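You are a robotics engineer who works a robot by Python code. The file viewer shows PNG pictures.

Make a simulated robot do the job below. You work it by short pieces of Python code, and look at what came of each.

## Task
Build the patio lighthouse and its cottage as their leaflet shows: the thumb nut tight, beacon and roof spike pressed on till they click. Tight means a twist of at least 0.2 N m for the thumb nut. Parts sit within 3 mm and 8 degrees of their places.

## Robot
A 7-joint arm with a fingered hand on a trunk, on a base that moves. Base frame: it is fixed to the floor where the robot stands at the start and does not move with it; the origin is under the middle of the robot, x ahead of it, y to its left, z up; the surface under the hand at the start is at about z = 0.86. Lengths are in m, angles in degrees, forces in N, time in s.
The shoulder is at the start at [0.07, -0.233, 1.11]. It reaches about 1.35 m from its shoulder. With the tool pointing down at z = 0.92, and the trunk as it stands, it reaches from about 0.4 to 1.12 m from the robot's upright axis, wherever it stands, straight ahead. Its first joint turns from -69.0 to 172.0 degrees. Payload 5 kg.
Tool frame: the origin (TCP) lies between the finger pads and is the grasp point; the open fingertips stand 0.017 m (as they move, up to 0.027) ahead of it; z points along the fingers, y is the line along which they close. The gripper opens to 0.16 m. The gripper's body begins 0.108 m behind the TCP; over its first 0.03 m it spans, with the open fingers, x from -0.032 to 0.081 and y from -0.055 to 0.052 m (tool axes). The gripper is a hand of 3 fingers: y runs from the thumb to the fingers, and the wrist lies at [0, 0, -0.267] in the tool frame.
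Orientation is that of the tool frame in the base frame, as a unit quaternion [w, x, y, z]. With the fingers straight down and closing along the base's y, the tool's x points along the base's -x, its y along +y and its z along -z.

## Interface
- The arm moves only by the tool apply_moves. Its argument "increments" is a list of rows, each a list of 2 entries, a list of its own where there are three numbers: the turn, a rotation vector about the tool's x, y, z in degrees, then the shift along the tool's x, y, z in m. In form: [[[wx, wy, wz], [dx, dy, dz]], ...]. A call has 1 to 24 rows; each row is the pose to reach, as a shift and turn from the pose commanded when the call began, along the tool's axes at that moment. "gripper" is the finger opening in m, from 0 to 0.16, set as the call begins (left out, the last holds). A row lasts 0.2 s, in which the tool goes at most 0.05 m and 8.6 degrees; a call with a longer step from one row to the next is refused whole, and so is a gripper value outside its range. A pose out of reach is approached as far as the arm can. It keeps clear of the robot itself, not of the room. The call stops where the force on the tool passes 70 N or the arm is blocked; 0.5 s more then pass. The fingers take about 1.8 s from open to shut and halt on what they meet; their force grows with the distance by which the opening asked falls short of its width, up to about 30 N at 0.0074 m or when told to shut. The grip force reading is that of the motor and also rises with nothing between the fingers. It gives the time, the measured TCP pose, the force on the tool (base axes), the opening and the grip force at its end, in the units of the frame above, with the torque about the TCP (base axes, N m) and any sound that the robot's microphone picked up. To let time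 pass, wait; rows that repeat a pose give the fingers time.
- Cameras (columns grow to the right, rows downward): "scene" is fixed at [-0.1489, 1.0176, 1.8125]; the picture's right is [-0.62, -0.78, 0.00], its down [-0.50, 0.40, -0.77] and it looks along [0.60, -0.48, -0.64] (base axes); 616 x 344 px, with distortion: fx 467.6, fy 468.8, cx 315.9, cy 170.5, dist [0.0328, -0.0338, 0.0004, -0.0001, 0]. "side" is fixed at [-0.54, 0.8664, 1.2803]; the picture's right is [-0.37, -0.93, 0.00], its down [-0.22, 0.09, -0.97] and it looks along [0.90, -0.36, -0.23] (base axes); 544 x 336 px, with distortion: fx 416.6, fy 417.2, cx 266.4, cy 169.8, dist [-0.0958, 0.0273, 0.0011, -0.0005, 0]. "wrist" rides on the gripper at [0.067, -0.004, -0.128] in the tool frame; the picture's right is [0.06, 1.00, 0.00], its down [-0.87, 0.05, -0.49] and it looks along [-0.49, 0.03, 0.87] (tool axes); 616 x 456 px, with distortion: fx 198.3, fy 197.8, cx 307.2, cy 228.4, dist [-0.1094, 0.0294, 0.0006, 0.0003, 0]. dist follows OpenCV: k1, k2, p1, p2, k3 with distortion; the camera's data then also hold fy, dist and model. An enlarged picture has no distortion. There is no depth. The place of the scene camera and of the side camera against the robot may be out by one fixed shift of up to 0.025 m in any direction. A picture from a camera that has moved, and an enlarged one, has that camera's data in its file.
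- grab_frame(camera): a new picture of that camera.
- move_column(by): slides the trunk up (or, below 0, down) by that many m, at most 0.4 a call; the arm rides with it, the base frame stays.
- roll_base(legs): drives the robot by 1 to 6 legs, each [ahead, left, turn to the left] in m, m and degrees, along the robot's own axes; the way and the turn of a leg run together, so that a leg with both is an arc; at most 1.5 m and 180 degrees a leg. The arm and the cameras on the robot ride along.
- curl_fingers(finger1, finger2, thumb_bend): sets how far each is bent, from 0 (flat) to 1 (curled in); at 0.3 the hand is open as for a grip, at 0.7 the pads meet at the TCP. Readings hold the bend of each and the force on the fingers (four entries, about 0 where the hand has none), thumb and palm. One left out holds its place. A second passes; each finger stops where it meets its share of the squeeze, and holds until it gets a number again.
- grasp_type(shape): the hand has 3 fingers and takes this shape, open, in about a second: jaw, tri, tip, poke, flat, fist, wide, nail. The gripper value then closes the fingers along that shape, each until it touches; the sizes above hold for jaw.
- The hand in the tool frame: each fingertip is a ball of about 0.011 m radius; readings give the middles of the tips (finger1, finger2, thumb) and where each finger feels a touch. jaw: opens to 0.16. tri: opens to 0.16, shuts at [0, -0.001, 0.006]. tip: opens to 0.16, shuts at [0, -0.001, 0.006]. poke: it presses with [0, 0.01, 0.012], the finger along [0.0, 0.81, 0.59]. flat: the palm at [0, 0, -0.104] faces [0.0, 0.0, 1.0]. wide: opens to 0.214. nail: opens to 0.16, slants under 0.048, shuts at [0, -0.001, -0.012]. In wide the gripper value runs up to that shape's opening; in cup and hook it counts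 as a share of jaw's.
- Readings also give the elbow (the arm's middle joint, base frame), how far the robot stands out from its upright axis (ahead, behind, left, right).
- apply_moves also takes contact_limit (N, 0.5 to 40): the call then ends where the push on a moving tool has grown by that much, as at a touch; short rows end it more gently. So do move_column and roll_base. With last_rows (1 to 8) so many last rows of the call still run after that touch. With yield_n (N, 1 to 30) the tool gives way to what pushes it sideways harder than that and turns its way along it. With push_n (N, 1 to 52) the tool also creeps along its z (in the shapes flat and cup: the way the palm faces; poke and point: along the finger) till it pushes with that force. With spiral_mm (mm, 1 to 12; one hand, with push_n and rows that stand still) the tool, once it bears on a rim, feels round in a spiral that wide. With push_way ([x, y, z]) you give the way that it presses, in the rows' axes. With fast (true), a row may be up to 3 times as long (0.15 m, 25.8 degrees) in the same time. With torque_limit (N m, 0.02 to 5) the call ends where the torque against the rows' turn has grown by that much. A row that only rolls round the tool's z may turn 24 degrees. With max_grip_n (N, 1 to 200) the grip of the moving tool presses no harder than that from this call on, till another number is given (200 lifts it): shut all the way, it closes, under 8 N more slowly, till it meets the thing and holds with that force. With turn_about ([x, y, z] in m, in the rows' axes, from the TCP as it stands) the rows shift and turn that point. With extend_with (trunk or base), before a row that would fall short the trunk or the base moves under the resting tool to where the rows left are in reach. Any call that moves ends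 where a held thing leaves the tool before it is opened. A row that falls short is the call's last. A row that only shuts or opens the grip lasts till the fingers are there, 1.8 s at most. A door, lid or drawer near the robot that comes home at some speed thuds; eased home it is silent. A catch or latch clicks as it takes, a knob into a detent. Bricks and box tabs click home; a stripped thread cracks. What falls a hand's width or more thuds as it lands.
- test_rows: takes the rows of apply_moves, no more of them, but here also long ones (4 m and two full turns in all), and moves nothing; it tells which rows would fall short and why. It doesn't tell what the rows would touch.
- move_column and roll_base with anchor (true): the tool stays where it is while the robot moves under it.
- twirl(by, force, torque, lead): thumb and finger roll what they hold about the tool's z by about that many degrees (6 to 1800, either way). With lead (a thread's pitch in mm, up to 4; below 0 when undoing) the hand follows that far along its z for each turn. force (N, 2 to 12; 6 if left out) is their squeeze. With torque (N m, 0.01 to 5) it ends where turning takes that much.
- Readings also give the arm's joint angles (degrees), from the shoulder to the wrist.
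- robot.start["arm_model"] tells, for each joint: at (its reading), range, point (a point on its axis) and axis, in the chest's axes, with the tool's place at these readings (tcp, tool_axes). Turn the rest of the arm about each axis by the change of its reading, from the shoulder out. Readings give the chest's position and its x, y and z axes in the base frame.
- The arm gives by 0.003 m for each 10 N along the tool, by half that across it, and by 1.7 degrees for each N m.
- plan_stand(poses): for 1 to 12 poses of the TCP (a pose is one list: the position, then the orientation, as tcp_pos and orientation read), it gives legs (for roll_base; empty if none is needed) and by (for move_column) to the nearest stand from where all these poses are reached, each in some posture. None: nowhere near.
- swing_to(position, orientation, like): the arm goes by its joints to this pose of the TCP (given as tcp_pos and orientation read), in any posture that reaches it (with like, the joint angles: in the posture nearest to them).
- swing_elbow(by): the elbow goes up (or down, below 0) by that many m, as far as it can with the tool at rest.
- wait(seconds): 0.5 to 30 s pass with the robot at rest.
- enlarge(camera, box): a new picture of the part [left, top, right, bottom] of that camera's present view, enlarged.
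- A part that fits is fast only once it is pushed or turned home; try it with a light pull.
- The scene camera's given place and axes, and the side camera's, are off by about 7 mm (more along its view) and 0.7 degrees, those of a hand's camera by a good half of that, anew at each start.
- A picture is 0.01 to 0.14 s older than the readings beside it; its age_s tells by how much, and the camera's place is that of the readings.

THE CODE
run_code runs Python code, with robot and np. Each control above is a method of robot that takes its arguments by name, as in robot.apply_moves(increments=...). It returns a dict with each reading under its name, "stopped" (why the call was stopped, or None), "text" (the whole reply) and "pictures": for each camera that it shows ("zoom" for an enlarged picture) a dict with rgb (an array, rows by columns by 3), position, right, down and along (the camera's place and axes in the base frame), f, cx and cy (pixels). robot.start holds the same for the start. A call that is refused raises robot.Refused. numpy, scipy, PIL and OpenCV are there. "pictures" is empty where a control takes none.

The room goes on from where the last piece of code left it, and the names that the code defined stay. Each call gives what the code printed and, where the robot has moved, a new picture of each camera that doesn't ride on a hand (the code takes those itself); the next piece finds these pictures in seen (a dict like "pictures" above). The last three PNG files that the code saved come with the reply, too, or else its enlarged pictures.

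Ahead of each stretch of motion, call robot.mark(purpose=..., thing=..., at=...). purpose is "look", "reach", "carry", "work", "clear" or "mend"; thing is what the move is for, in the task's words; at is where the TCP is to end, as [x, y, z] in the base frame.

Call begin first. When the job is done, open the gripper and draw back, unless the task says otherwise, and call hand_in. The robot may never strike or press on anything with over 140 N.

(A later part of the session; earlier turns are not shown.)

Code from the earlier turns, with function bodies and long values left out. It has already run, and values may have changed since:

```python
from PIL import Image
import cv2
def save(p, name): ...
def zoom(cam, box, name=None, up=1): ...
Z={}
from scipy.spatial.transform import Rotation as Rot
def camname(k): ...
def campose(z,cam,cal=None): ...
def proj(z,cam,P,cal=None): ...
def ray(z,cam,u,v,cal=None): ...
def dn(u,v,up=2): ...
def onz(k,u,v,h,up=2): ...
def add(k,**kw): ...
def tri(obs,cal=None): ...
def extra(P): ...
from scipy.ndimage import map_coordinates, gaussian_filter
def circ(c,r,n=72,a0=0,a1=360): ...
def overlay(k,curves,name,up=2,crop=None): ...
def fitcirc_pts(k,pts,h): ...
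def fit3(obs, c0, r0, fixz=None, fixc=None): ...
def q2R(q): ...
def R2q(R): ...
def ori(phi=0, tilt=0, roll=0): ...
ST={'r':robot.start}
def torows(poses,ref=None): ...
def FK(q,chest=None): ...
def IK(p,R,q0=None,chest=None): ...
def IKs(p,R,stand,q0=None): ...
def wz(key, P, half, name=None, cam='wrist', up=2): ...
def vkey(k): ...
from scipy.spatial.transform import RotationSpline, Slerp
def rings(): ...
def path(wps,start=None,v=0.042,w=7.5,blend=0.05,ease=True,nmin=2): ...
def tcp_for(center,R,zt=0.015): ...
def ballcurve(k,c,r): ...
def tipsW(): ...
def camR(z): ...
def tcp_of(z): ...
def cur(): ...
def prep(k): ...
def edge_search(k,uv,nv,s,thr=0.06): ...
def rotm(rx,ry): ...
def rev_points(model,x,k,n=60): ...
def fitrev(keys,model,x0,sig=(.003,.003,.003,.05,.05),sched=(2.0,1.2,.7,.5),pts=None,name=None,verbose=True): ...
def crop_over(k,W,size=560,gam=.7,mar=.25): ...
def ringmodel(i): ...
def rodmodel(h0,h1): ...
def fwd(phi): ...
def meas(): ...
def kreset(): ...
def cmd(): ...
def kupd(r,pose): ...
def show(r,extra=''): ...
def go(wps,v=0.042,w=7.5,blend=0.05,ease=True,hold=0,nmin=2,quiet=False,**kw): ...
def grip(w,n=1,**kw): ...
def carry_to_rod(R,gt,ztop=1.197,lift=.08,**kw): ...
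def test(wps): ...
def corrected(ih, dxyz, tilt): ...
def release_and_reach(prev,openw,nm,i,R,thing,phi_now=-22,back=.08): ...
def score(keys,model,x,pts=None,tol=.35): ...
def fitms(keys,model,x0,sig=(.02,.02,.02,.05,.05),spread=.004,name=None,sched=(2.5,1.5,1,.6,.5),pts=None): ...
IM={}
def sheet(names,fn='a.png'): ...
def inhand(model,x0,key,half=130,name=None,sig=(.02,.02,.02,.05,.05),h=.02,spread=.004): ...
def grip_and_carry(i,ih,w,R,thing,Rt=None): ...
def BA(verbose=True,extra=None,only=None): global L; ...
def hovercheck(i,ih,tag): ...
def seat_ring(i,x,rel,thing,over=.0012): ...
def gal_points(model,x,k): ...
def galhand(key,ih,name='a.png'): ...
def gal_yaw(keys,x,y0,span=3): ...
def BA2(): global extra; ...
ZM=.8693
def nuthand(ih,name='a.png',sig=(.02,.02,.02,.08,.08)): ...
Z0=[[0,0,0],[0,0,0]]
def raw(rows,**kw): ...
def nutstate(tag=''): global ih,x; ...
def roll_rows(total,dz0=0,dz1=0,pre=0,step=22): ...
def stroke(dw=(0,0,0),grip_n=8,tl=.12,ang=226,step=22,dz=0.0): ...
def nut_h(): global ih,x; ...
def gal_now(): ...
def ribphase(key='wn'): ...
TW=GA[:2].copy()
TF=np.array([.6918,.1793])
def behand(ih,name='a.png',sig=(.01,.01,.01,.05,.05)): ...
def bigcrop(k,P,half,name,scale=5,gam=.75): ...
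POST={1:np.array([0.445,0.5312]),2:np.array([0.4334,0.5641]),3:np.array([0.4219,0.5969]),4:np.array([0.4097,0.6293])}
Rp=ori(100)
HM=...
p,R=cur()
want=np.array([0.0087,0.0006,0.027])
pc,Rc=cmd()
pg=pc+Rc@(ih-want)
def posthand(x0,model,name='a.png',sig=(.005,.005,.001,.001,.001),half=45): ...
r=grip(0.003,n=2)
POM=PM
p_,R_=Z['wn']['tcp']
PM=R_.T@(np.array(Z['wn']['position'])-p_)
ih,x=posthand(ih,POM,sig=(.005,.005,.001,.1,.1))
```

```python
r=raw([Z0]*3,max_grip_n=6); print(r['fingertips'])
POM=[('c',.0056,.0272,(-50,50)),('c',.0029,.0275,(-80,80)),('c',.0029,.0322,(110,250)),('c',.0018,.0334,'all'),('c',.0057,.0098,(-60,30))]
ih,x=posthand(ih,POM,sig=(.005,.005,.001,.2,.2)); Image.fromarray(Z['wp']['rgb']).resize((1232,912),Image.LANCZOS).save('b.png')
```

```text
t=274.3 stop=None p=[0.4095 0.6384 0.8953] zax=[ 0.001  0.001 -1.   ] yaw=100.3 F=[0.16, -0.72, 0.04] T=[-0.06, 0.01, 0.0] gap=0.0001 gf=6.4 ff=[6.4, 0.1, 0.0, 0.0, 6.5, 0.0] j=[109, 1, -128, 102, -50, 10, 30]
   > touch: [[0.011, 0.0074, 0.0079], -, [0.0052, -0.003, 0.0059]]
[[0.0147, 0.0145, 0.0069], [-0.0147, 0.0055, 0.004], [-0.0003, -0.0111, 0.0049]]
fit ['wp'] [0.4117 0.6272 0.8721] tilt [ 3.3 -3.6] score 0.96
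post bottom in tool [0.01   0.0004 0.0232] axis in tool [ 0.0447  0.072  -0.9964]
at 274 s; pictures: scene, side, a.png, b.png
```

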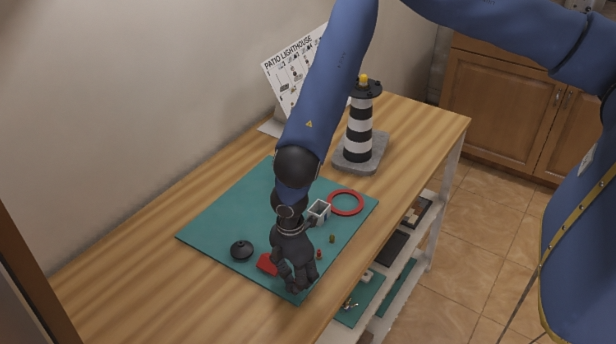

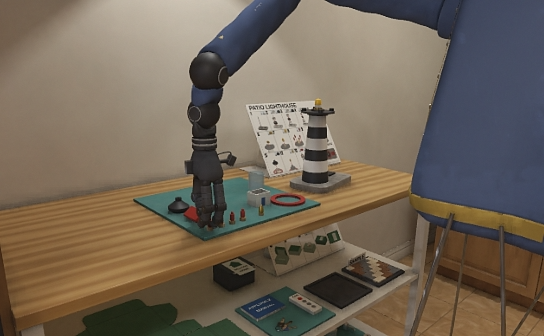

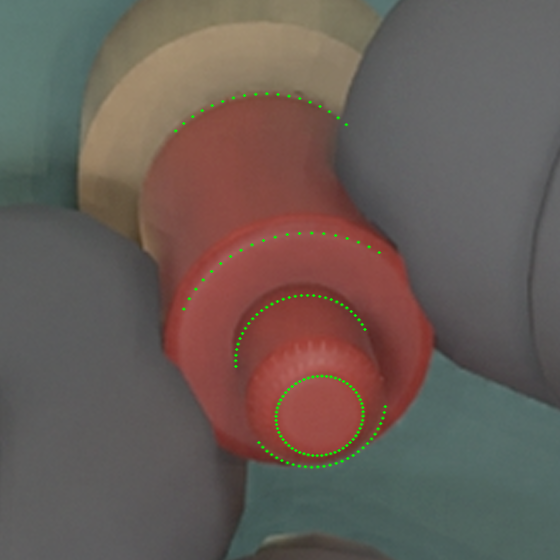

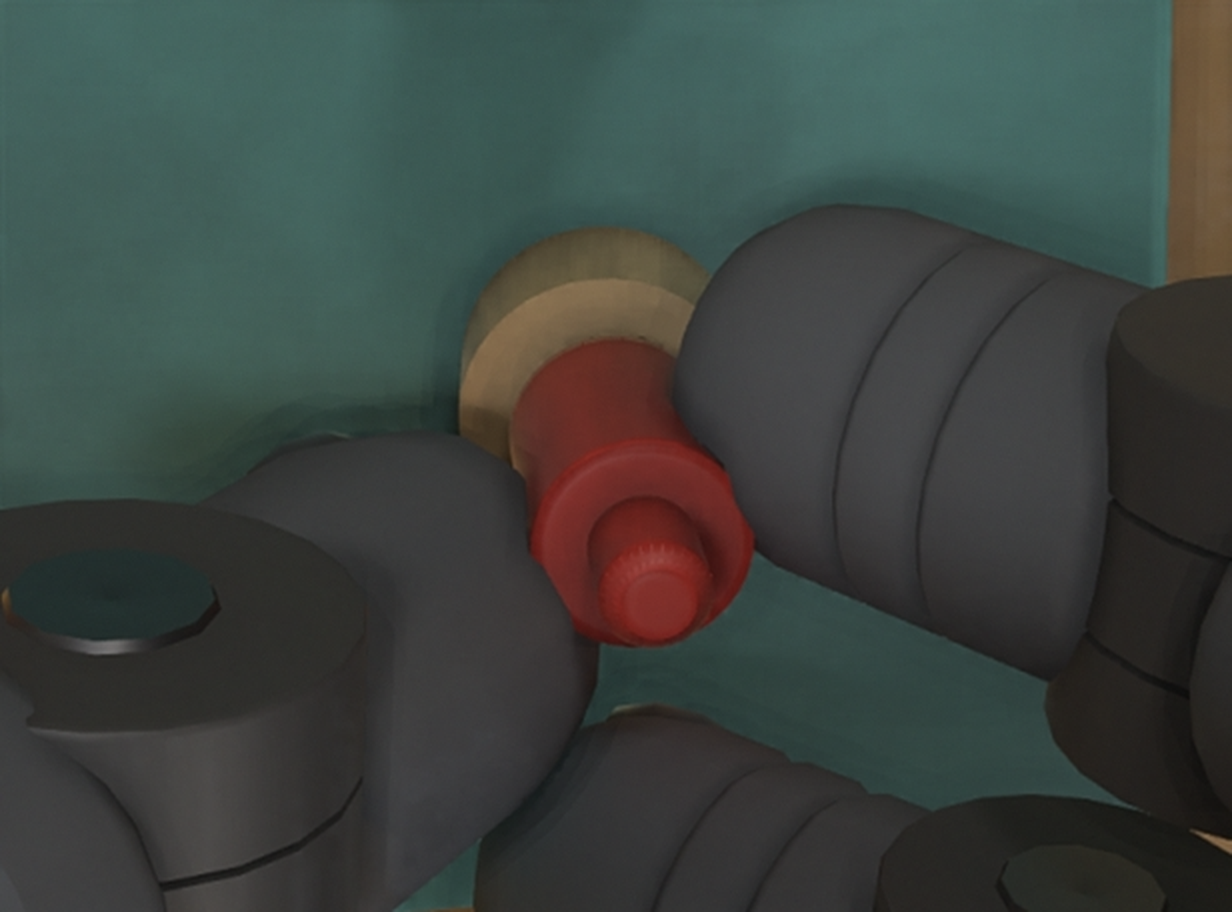

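```python
SOCK={a:np.r_[TW+0.047*np.array([np.cos(np.radians(a)),np.sin(np.radians(a))]),1.1277] for a in (-17.7,72.3,162.3,252.3)}
print(SOCK)
robot.mark(purpose='carry',thing='post',at=[float(a) for a in SOCK[162.3]+[0,0,.027]])
p,R=cmd()
r=go([(p+[0,0,.045],R)],v=.008)
ih,x=posthand(np.array([.009,.0005,.027]),POM,sig=(.005,.005,.001,.2,.2)); Image.fromarray(Z['wp']['rgb']).resize((1232,912),Image.LANCZOS).save('b.png')
wz('dp',x[:3]+[0,0,0.0],22,'c.png','side');
```

```text
{-17.7: array([0.735 , 0.1652, 1.1277]), 72.3: array([0.7045, 0.2243, 1.1277]), 162.3: array([0.6454, 0.1938, 1.1277]), 252.3: array([0.6759, 0.1347, 1.1277])}
t=276.2 stop=None p=[0.4095 0.6393 0.9409] zax=[ 0.     0.002 -1.   ] yaw=100.3 F=[-0.1, 0.6, -0.4] T=[-0.03, -0.01, -0.01] gap=0.0008 gf=6.1 ff=[5.8, 0.0, 0.0, 0.0, 5.8, 0.1] j=[112, 2, -125, 104, -52, 13, 30]
   > touch: [[0.0111, 0.0073, 0.0053], -, [0.0053, -0.0041, 0.0056]]
   err mm [-0.   0.5  0.3] deg [ 0.04  0.02 -0.01]
fit ['wp'] [0.4125 0.6273 0.9225] tilt [ 3.8 -1.7] score 0.9
post bottom in tool [0.0119 0.0003 0.0186] axis in tool [ 0.0572  0.0415 -0.9975]
at 276 s; pictures: scene, side, a.png, b.png, c.png
```

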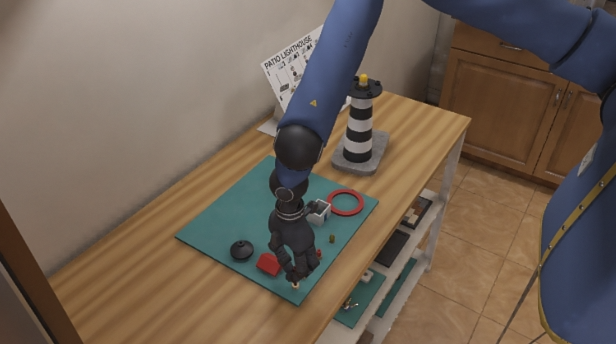

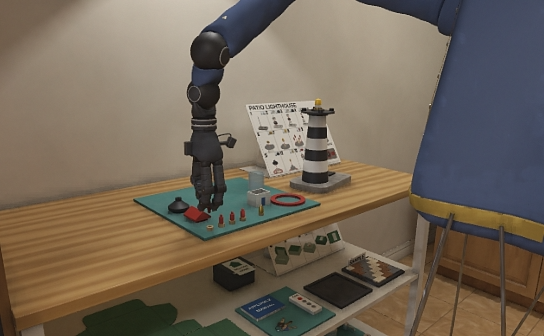

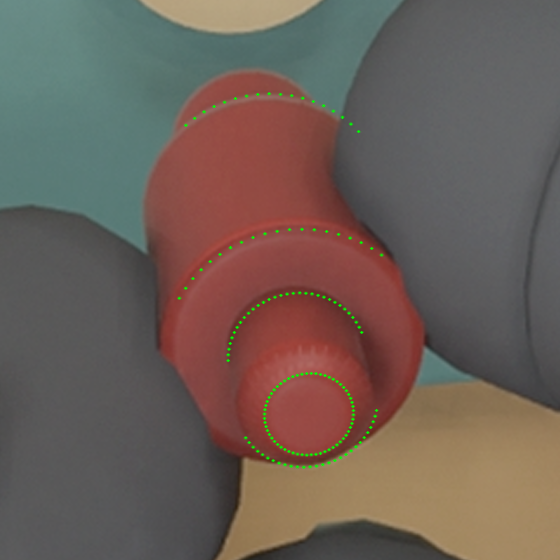

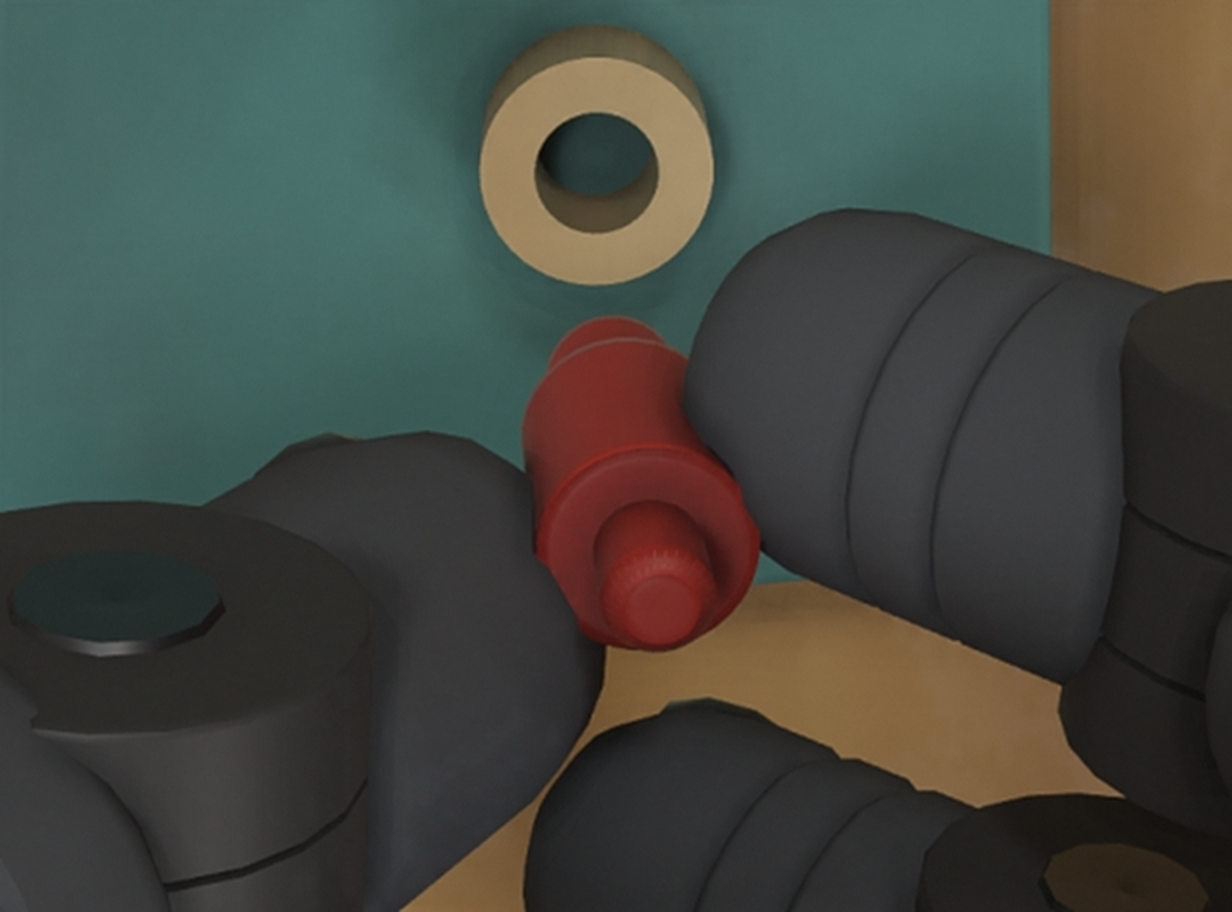

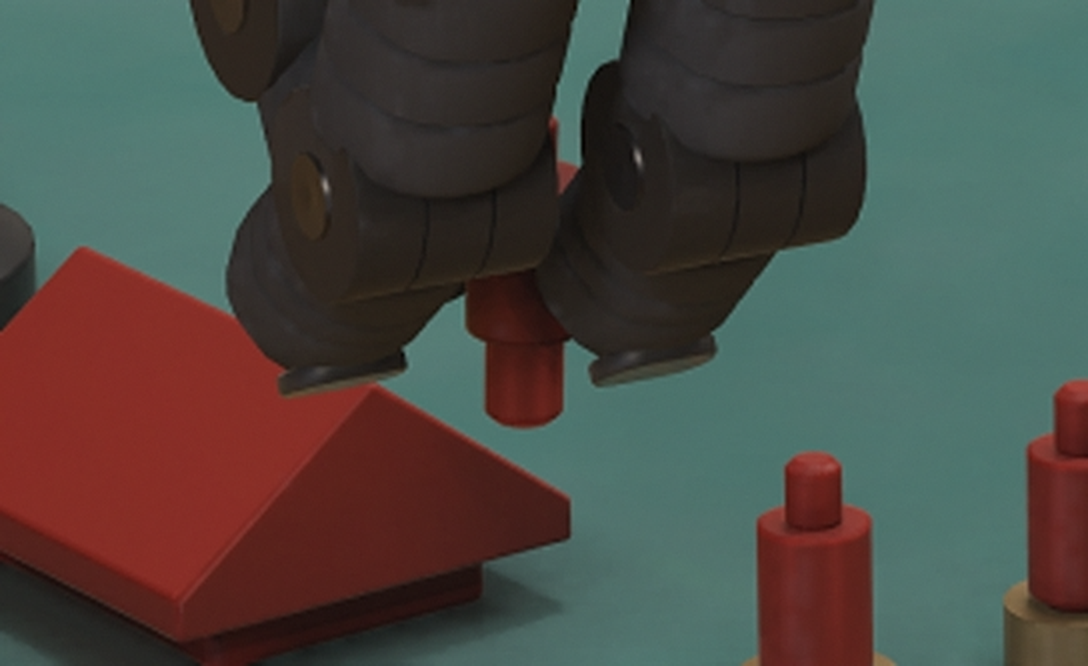

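```python
wz('dq',np.r_[POST[3],0.886],14,None,'side'); wz('wq',np.r_[POST[3],0.886],30,None)
HS=[('s',.0085,.0005,.0085,.008),('c',.0085,0,'near'),('s',.00585,.0105,.00585,.025),('s',.0029,.028,.0029,.031)]
x3=fitms(['dq'],HS,np.r_[POST[3],ZM],sig=(.002,.002,.002,.001,.001),spread=.002,sched=(1.5,1,.5,.3))
def rings(k,x,rh,size=900,mar=.12,gam=.6):
    a=np.linspace(0,2*np.pi,40,endpoint=False); W=np.vstack([np.c_[r*np.cos(a),r*np.sin(a),0*a+h] for r,h in rh])@rotm(x[3],x[4]).T+x[:3]
    return crop_over(k,W,size=size,mar=mar,gam=gam)
RH=[(.0085,0),(.0085,.0088),(.00585,.0098),(.00585,.0258),(.0029,.0263),(.0029,.032),(.0018,.0332)]
Image.fromarray(rings('dq',x3,RH)).save('a.png')
x3w=fitms(['wq'],[('c',.0085,.0088,(-120,120)),('c',.00585,.0258,(90,270))],np.r_[POST[3],ZM],sig=(.003,.003,.0003,.001,.001),spread=.002,sched=(1.5,1,.5,.3))
Image.fromarray(rings('wq',x3w,RH)).save('b.png')
```

```text
fit ['dq'] [0.4216 0.5969 0.8693] tilt [ 0. -0.] score 1.0
fit ['wq'] [0.4239 0.5963 0.8712] tilt [ 0. -0.] score 1.0
at 276 s; pictures: a.png, b.png
```

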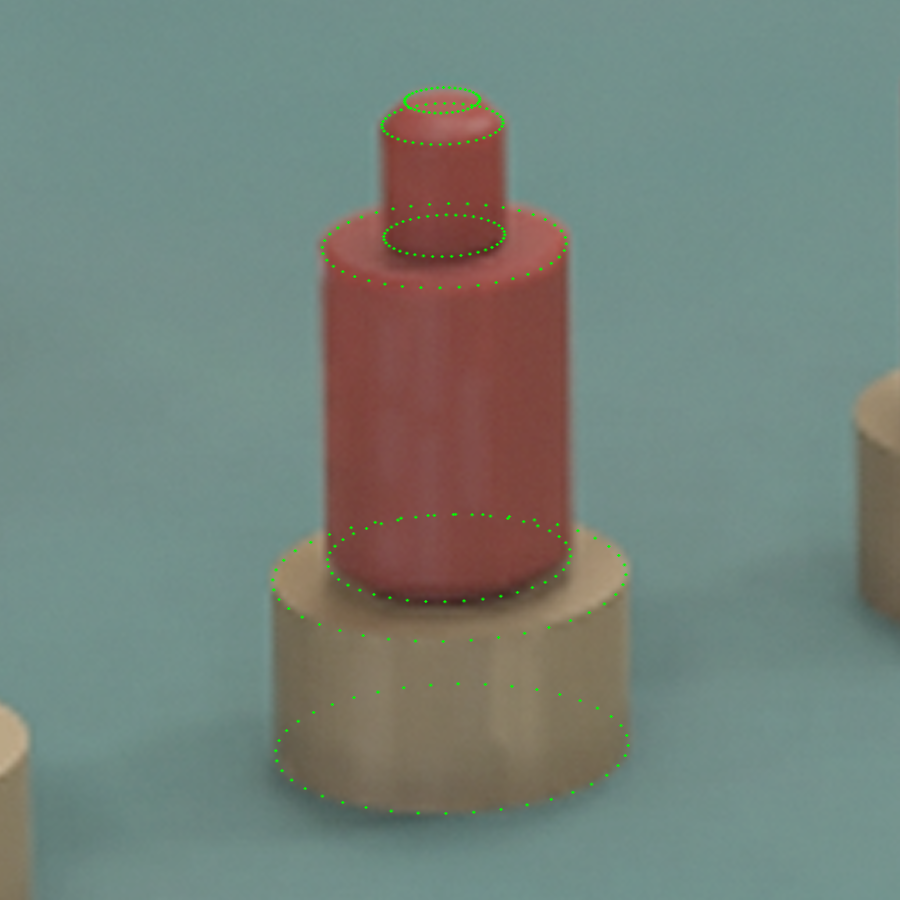

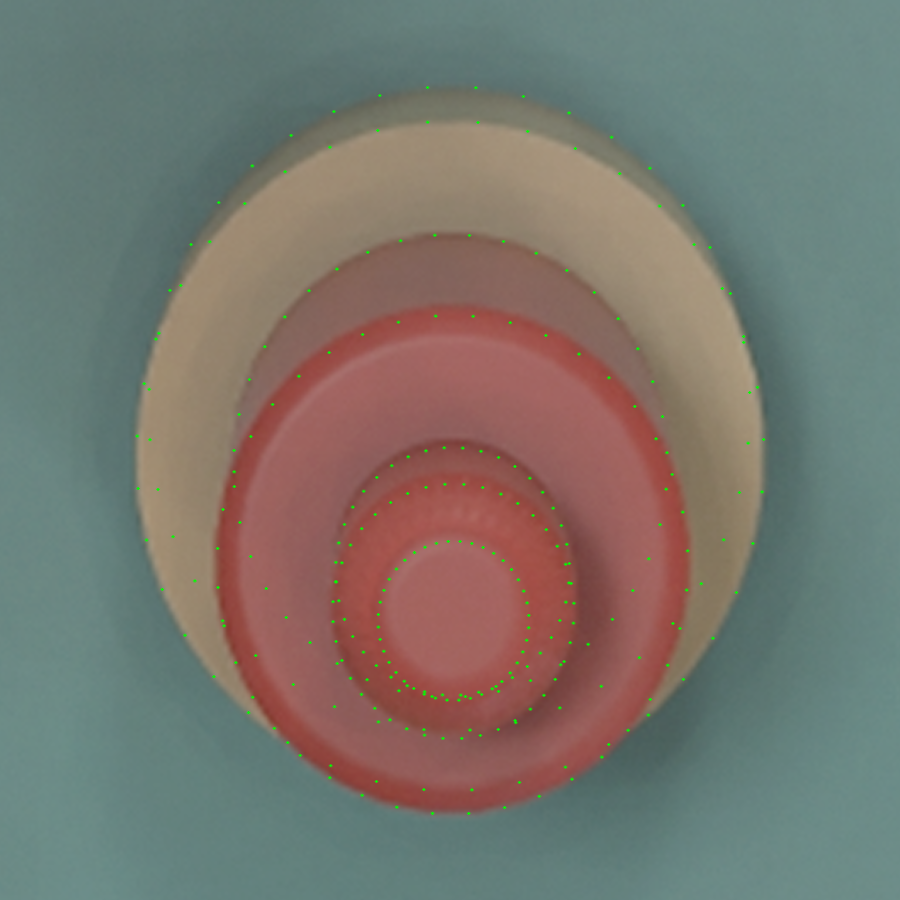

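```python
POM=[('c',.0039,.0010,(-40,55)),('c',.00595,.0103,(-25,85)),('c',.00595,.0254,(-175,-95)),('c',.00595,.0254,(-35,55)),('c',.00295,.026,(-80,80)),('c',.00165,.033,'all')]
POM=[m if m[3]!='all' else ('c',m[1],m[2],(0,340)) for m in POM]
def posthand(x0,model=None,name='a.png',sig=(.005,.005,.00003,.2,.2),half=40):
    model=model or POM
    p,R=cur(); wz('wp',p+R@x0+[0,0,.014],half,None); x=fitms(['wp'],model,p+R@x0,sig=sig,spread=.0015,sched=(1.2,.7,.4,.25),name=name); ih=R.T@(x[:3]-p); ax=R.T@rotm(*x[3:])[:,2]
    print('post bottom in tool',ih,'axis in tool',ax); return ih,ax,x
ih,ax,x=posthand(np.array([.009,.0005,.0262]))
Image.fromarray(rings('wp',x,[(.0039,.001),(.00595,.0103),(.00595,.0254),(.00295,.026),(.00295,.0318),(.00165,.033)])).save('b.png')
```

```text
fit ['wp'] [0.4119 0.6301 0.9148] tilt [ 1.4 -3.4] score 0.96
post bottom in tool [0.0091 0.0004 0.0262] axis in tool [ 0.0114  0.0634 -0.9979]
at 276 s; pictures: a.png, b.png
```

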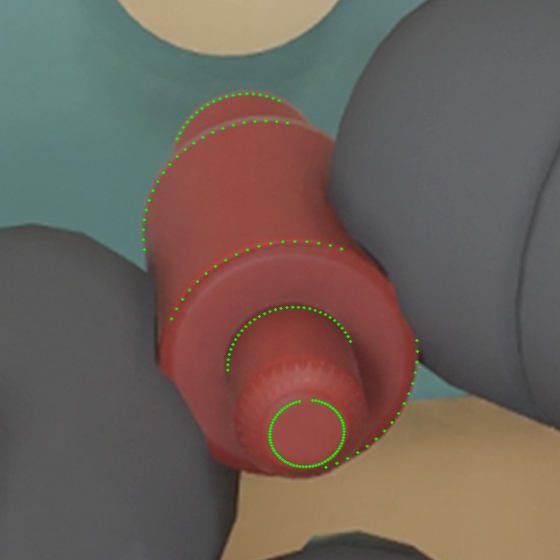

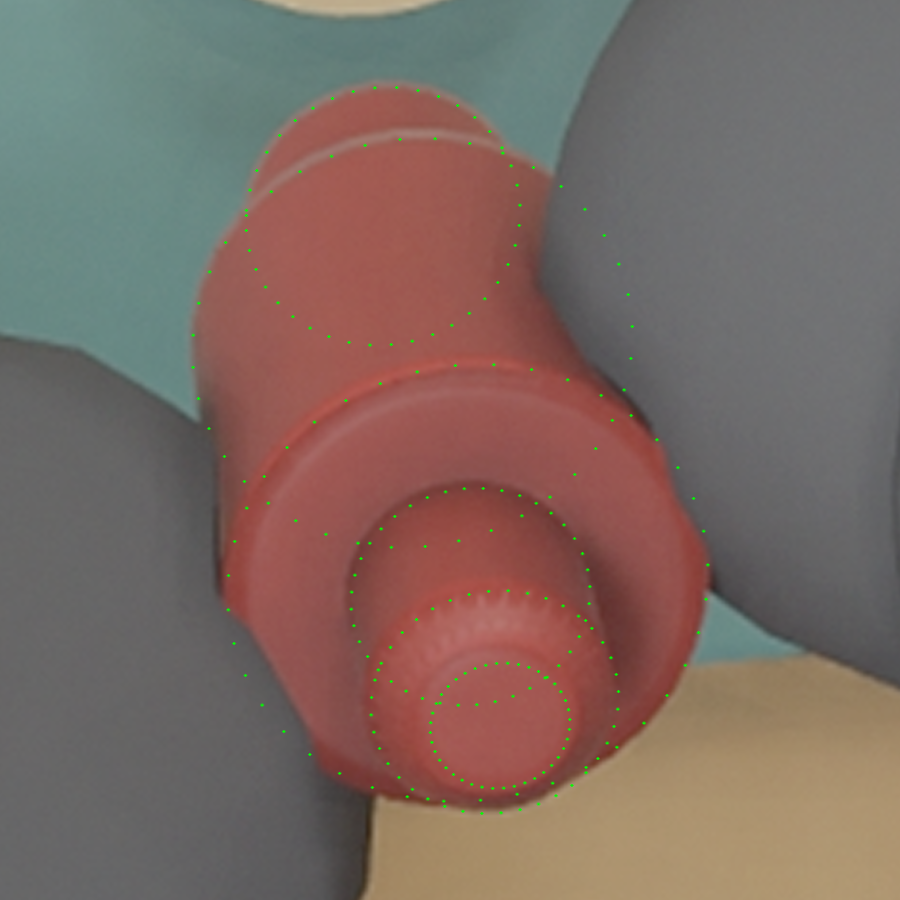

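```python
def upright(phi,ax):
    R=ori(phi); a=R@ax; w=np.cross(a,[0,0,1]); return Rot.from_rotvec(w/max(np.linalg.norm(w),1e-9)*np.arcsin(np.linalg.norm(w))).as_matrix()@R
ZS=1.1277+.0088
def post_to(sock,phi,ih,ax,hover=.005,ztop=1.215,via=None):
    R=upright(phi,ax); t=np.r_[SOCK[sock][:2],ZS+hover]-R@ih; p,R0_=cmd()
    mid=np.r_[p[:2]*.62+t[:2]*.38,ztop-.06] if via is None else np.array(via)
    Rm=Slerp([0,1],Rot.from_matrix([R0_,R]))(.55).as_matrix()
    return go([(mid,Rm),(np.r_[t[:2],ztop],R),(t,R)],blend=.05)
r=post_to(162.3,115,ih,ax)
ih,ax,x=posthand(ih); Image.fromarray(Z['wp']['rgb']).resize((1232,912),Image.LANCZOS).save('a.png')
wz('sp',x[:3],14,'b.png','scene'); wz('dp',x[:3],14,'c.png','side');
```

```text
t=280.8 stop=None p=[0.6433 0.2017 1.1671] zax=[-0.054 -0.039 -0.998] yaw=114.6 F=[0.0, 0.0, 0.3] T=[-0.02, 0.02, -0.03] gap=0.0 gf=6.2 ff=[5.4, 0.0, 0.0, 0.1, 5.4, 0.0] j=[139, 48, -137, 117, -73, 27, -25]
   > touch: [[0.0108, 0.0063, 0.0077], -, [0.005, -0.0038, 0.0045]]
   err mm [-0.  -1.1 -0.3] deg [-0.05  0.03 -0.17]
fit ['wp'] [0.6466 0.1909 1.1409] tilt [-1.6  1.1] score 0.98
post bottom in tool [ 0.0098 -0.0001  0.0262] axis in tool [-0.0035  0.038  -0.9993]
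at 281 s; pictures: scene, side, a.png, b.png, c.png
```

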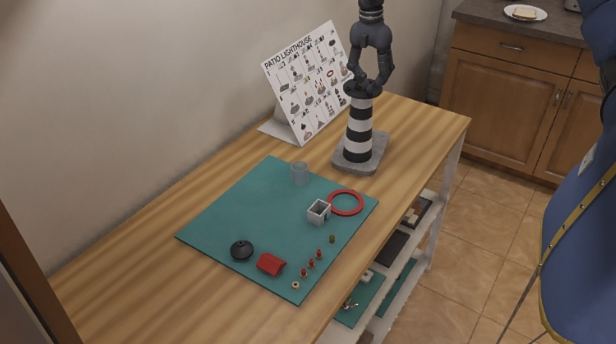

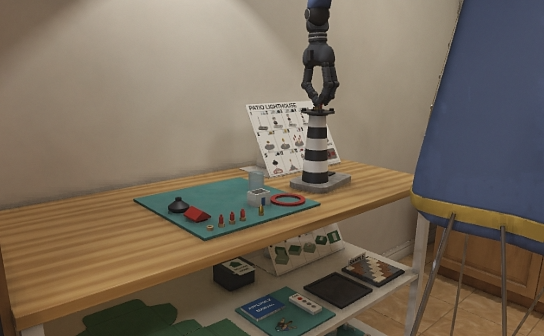

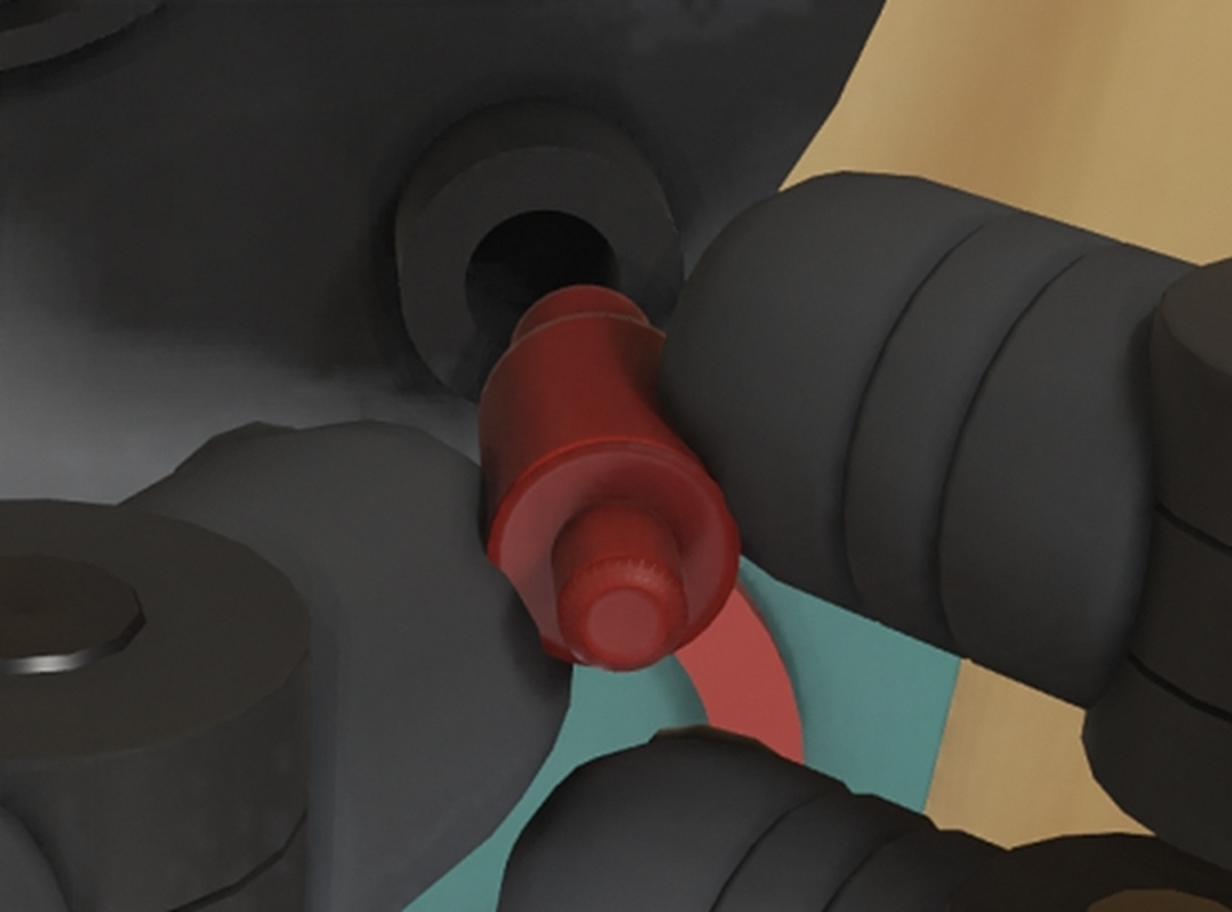

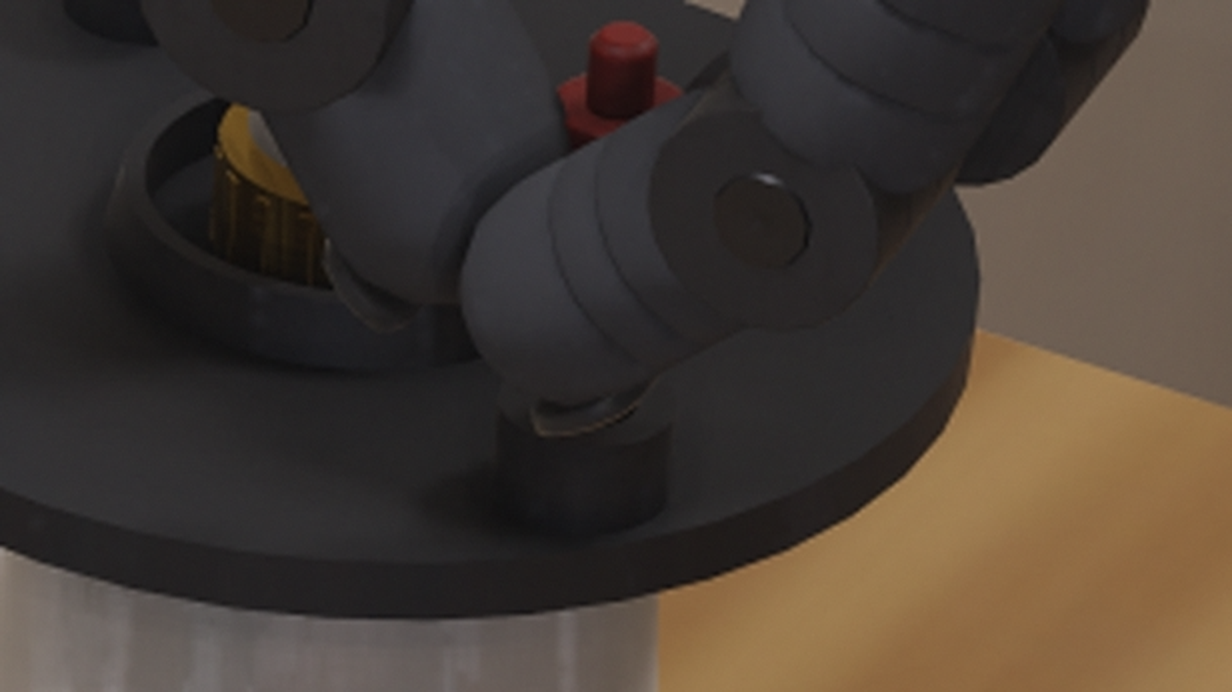

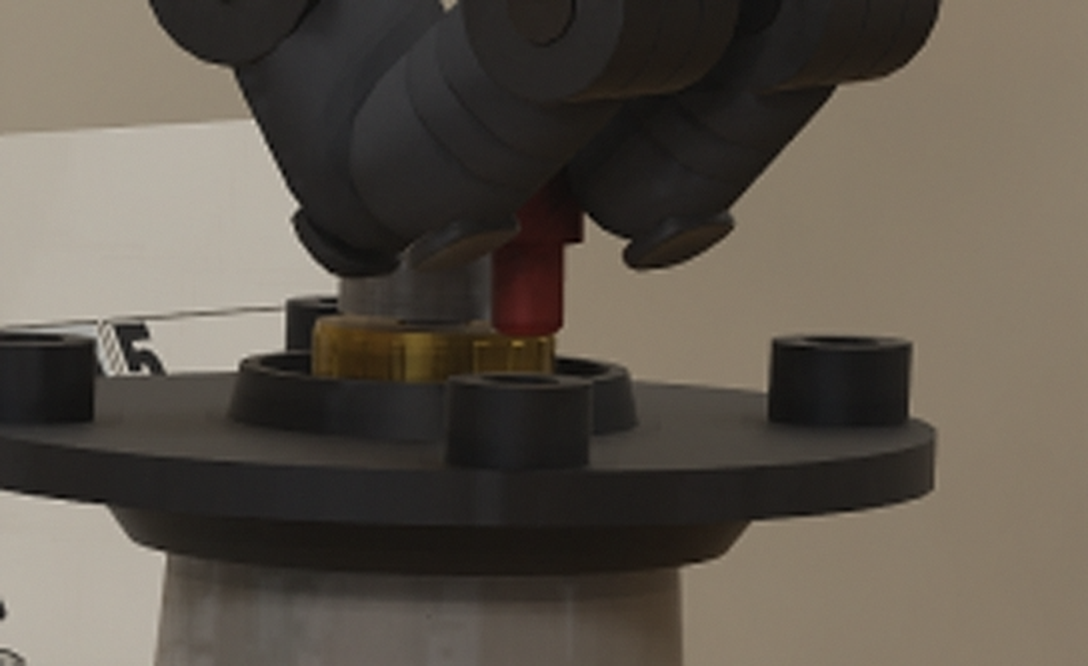

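```python
SM=[('c',.0042,0,(-70,110),'w'),('c',.008,0,(-70,110),'w'),('c',.008,-.0088,(-50,50),'w')]
SMd=[('s',.008,-.0085,.008,-.0003),('c',.008,0,(110,250)),('c',.008,-.0088,'near')]
PMd=[('s',.0039,.001,.0039,.009),('c',.003,0,'near')]
def sockrel(sock,x,name='a.png',side=True):
    d=cur()[0]-cmd()[0]
    xs=fitms(['wp'],SM,np.r_[SOCK[sock][:2],ZS]+d,sig=(.004,.004,.00003,.0001,.0001),spread=.002,sched=(1.5,1,.5,.3),name='s1')
    print('wrist: post - socket mm',((x[:3]-xs[:3])*1000).round(1),'post tilt',np.degrees(x[3:]).round(1)); out=[x[:3]-xs[:3]]
    if side:
        ds=fitms(['dp'],SMd,np.r_[SOCK[sock][:2]+TF-TW,ZS],sig=(.001,.002,.002,.0001,.0001),spread=.002,sched=(1.5,1,.5,.3),name='s2')
        dp=fitms(['dp'],PMd,np.r_[ds[:3]+out[0],x[3:]],sig=(.001,.002,.002,.0001,.0001),spread=.0015,sched=(1.5,1,.5,.3),name='s3')
        cp,_=campose(Z['dp'],'side'); u=(ds[:3]-cp); u[2]=0; u/=np.linalg.norm(u); l=np.array([-u[1],u[0],0])
        print('side: left mm',round((dp[:3]-ds[:3])@l*1000,1),'(wrist says',round(out[0]@l*1000,1),') up',round((dp[2]-ds[2])*1000,1)); out+=[dp[:3]-ds[:3],l]
        sheet(['s1','s2','s3'],name)
    else: sheet(['s1'],name)
    return out
o=sockrel(162.3,x)
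```

```text
fit ['wp'] [0.6451 0.1929 1.1362] tilt [ 0. -0.] score 0.5
wrist: post - socket mm [ 1.5 -2.   4.7] post tilt [-1.6  1.1]
fit ['dp'] [0.647  0.193  1.1356] tilt [-0.  0.] score 0.88
fit ['dp'] [0.6486 0.1918 1.1407] tilt [-1.6  1.1] score 0.94
side: left mm -0.2 (wrist says -1.0 ) up 5.1
at 281 s; pictures: a.png
```

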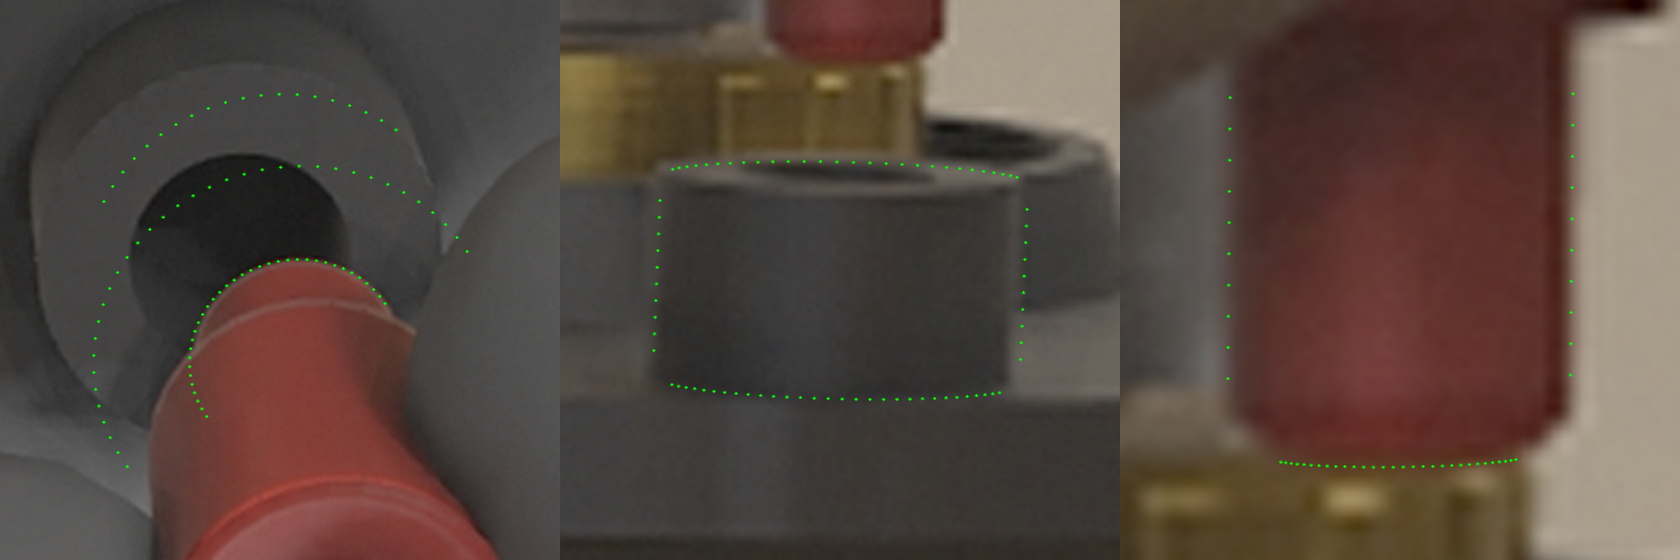

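```python
h0=onz('wp',*dn(543,283),x[2]-.0051); print(h0)
xs=fitms(['wp'],SM,np.array(h0),sig=(.004,.004,.00003,.0001,.0001),spread=.0005,sched=(.8,.5,.3),name='a.png')
print((x[:3]-xs[:3])*1000, 'socket in cmd frame',xs[:3]-(cur()[0]-cmd()[0]))
```

```text
[0.666  0.1897 1.1358]
fit ['wp'] [0.6663 0.1899 1.1358] tilt [-0. -0.] score 0.07
[-19.6816   1.0024   5.1   ] socket in cmd frame [0.6657 0.1912 1.1361]
at 281 s; pictures: a.png
```

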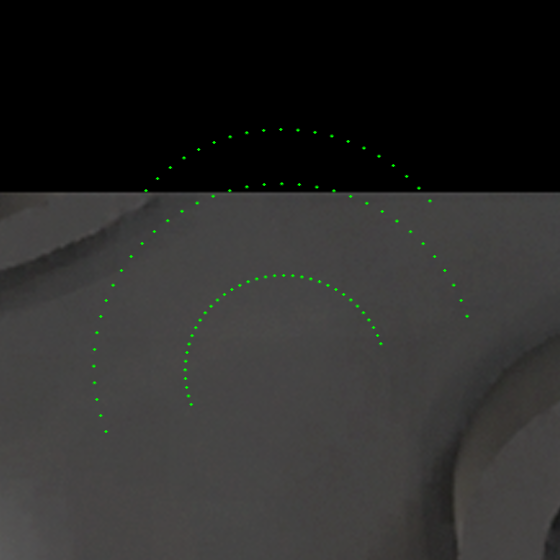

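```python
def findhole(k,c0,z,rh,span=.004,mask=None,name='s1'):
    # grid search for concentric level circles rh=[(r,h),...] at height z, ignoring masked (red) pixels
    im=Z[k]['rgb'].astype(float); red=(im[...,0]>1.5*im[...,1]+8) if mask is None else mask(im)
    red=cv2.dilate(red.astype(np.uint8),np.ones((7,7)))>0
    g=cv2.GaussianBlur(np.log(im.mean(2)+12),(0,0),1.0); gx=cv2.Sobel(g,cv2.CV_64F,1,0)/8; gy=cv2.Sobel(g,cv2.CV_64F,0,1)/8; gx[red]=0; gy[red]=0
    a=np.linspace(0,2*np.pi,72,endpoint=False); P=np.vstack([np.c_[r*np.cos(a),r*np.sin(a),0*a+h] for r,h in rh]); N=np.vstack([np.c_[np.cos(a),np.sin(a),0*a] for _ in rh])
    def sc(c):
        W=P+np.r_[c,z]; uv=proj(Z[k],camname(k),W); n=proj(Z[k],camname(k),W+N*1e-4)-uv; n/=np.linalg.norm(n,axis=1)[:,None]
        v=np.abs(map_coordinates(gx,uv.T[::-1],order=1)*n[:,0]+map_coordinates(gy,uv.T[::-1],order=1)*n[:,1]); return np.minimum(v,.06).sum()
    c=np.array(c0[:2],float)
    for sp,n in [(span,33),(.0003,13)]:
        G=[c+[i,j] for i in np.linspace(-sp,sp,n) for j in np.linspace(-sp,sp,n)]; S=[sc(q) for q in G]; c=G[int(np.argmax(S))]
    IM[name]=crop_over(k,(P+np.r_[c,z])[::2],gam=.5)
    return np.r_[c,z]
xs=findhole('wp',SOCK[162.3],x[2]-.0051,[(.0042,0),(.008,0)]); sheet(['s1'])
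print(onz('wp',543,283,x[2]-.0051),xs,(x[:3]-xs[:3])*1000, 'socket in cmd frame',xs[:3]-(cur()[0]-cmd()[0]))
print('left',(x[:3]-xs)@o[2]*1000)
```

```text
[0.649  0.1902 1.1358] [0.6489 0.1903 1.1358] [-2.2979  0.5376  5.1   ] socket in cmd frame [0.6483 0.1917 1.1361]
left -0.6646150797618516
at 281 s; pictures: a.png
```

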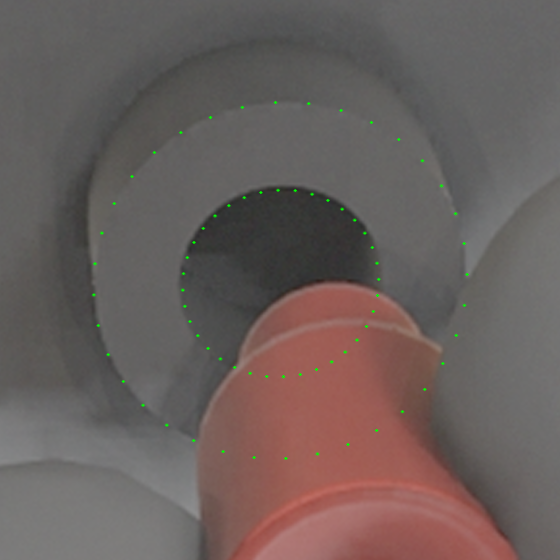

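```python
def insert(ih,off,tilt,depth,lim=2,v=.003):
    p1,R1=corrected(ih,[-off[0],-off[1],-(off[2]-.002)],tilt)
    return go([(p1,R1),(p1+[0,0,-.002-depth],R1)],v=v,blend=.001,contact_limit=lim)
z0=cmd()[0][2]
r=insert(ih,x[:3]-xs,x[3:],.0095); print('went down',(z0-cmd()[0][2])*1000)
ih,ax,x=posthand(ih); Image.fromarray(Z['wp']['rgb']).resize((1232,912),Image.LANCZOS).save('a.png')
wz('sp',x[:3]+[0,0,.01],14,'b.png','scene'); wz('dp',x[:3]+[0,0,.01],14,'c.png','side');
```

```text
t=282.5 stop=stopped in row 6: the force on the tool changed by as much as was asked; the commanded pose now lies on the row's line, as far along as the tool got p=[0.6442 0.202  1.1619] zax=[-0.034 -0.01  -0.999] yaw=115.1 F=[0.4, 0.7, 1.2] T=[0.0, 0.03, 0.01] gap=0.0 gf=6.6 ff=[5.5, 0.0, 0.1, 0.0, 5.6, 0.0] j=[139, 50, -137, 118, -72, 25, -25]
   > touch: [[0.0108, 0.006, 0.0062], -, [0.0045, -0.0042, 0.0049]]
   > stopped in row 6: the force on the tool changed by as much as was asked; the commanded pose now lies on the row's line, as far along as the tool got
   err mm [-0.9  1.2  9.1] deg [0.05 0.05 0.22]
went down 5.345379167646547
fit ['wp'] [0.6483 0.193  1.1356] tilt [ 0.1 -0.1] score 0.98
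post bottom in tool [ 0.0098 -0.0001  0.0262] axis in tool [-0.0056  0.0359 -0.9993]
at 282 s; pictures: scene, side, a.png, b.png, c.png
```

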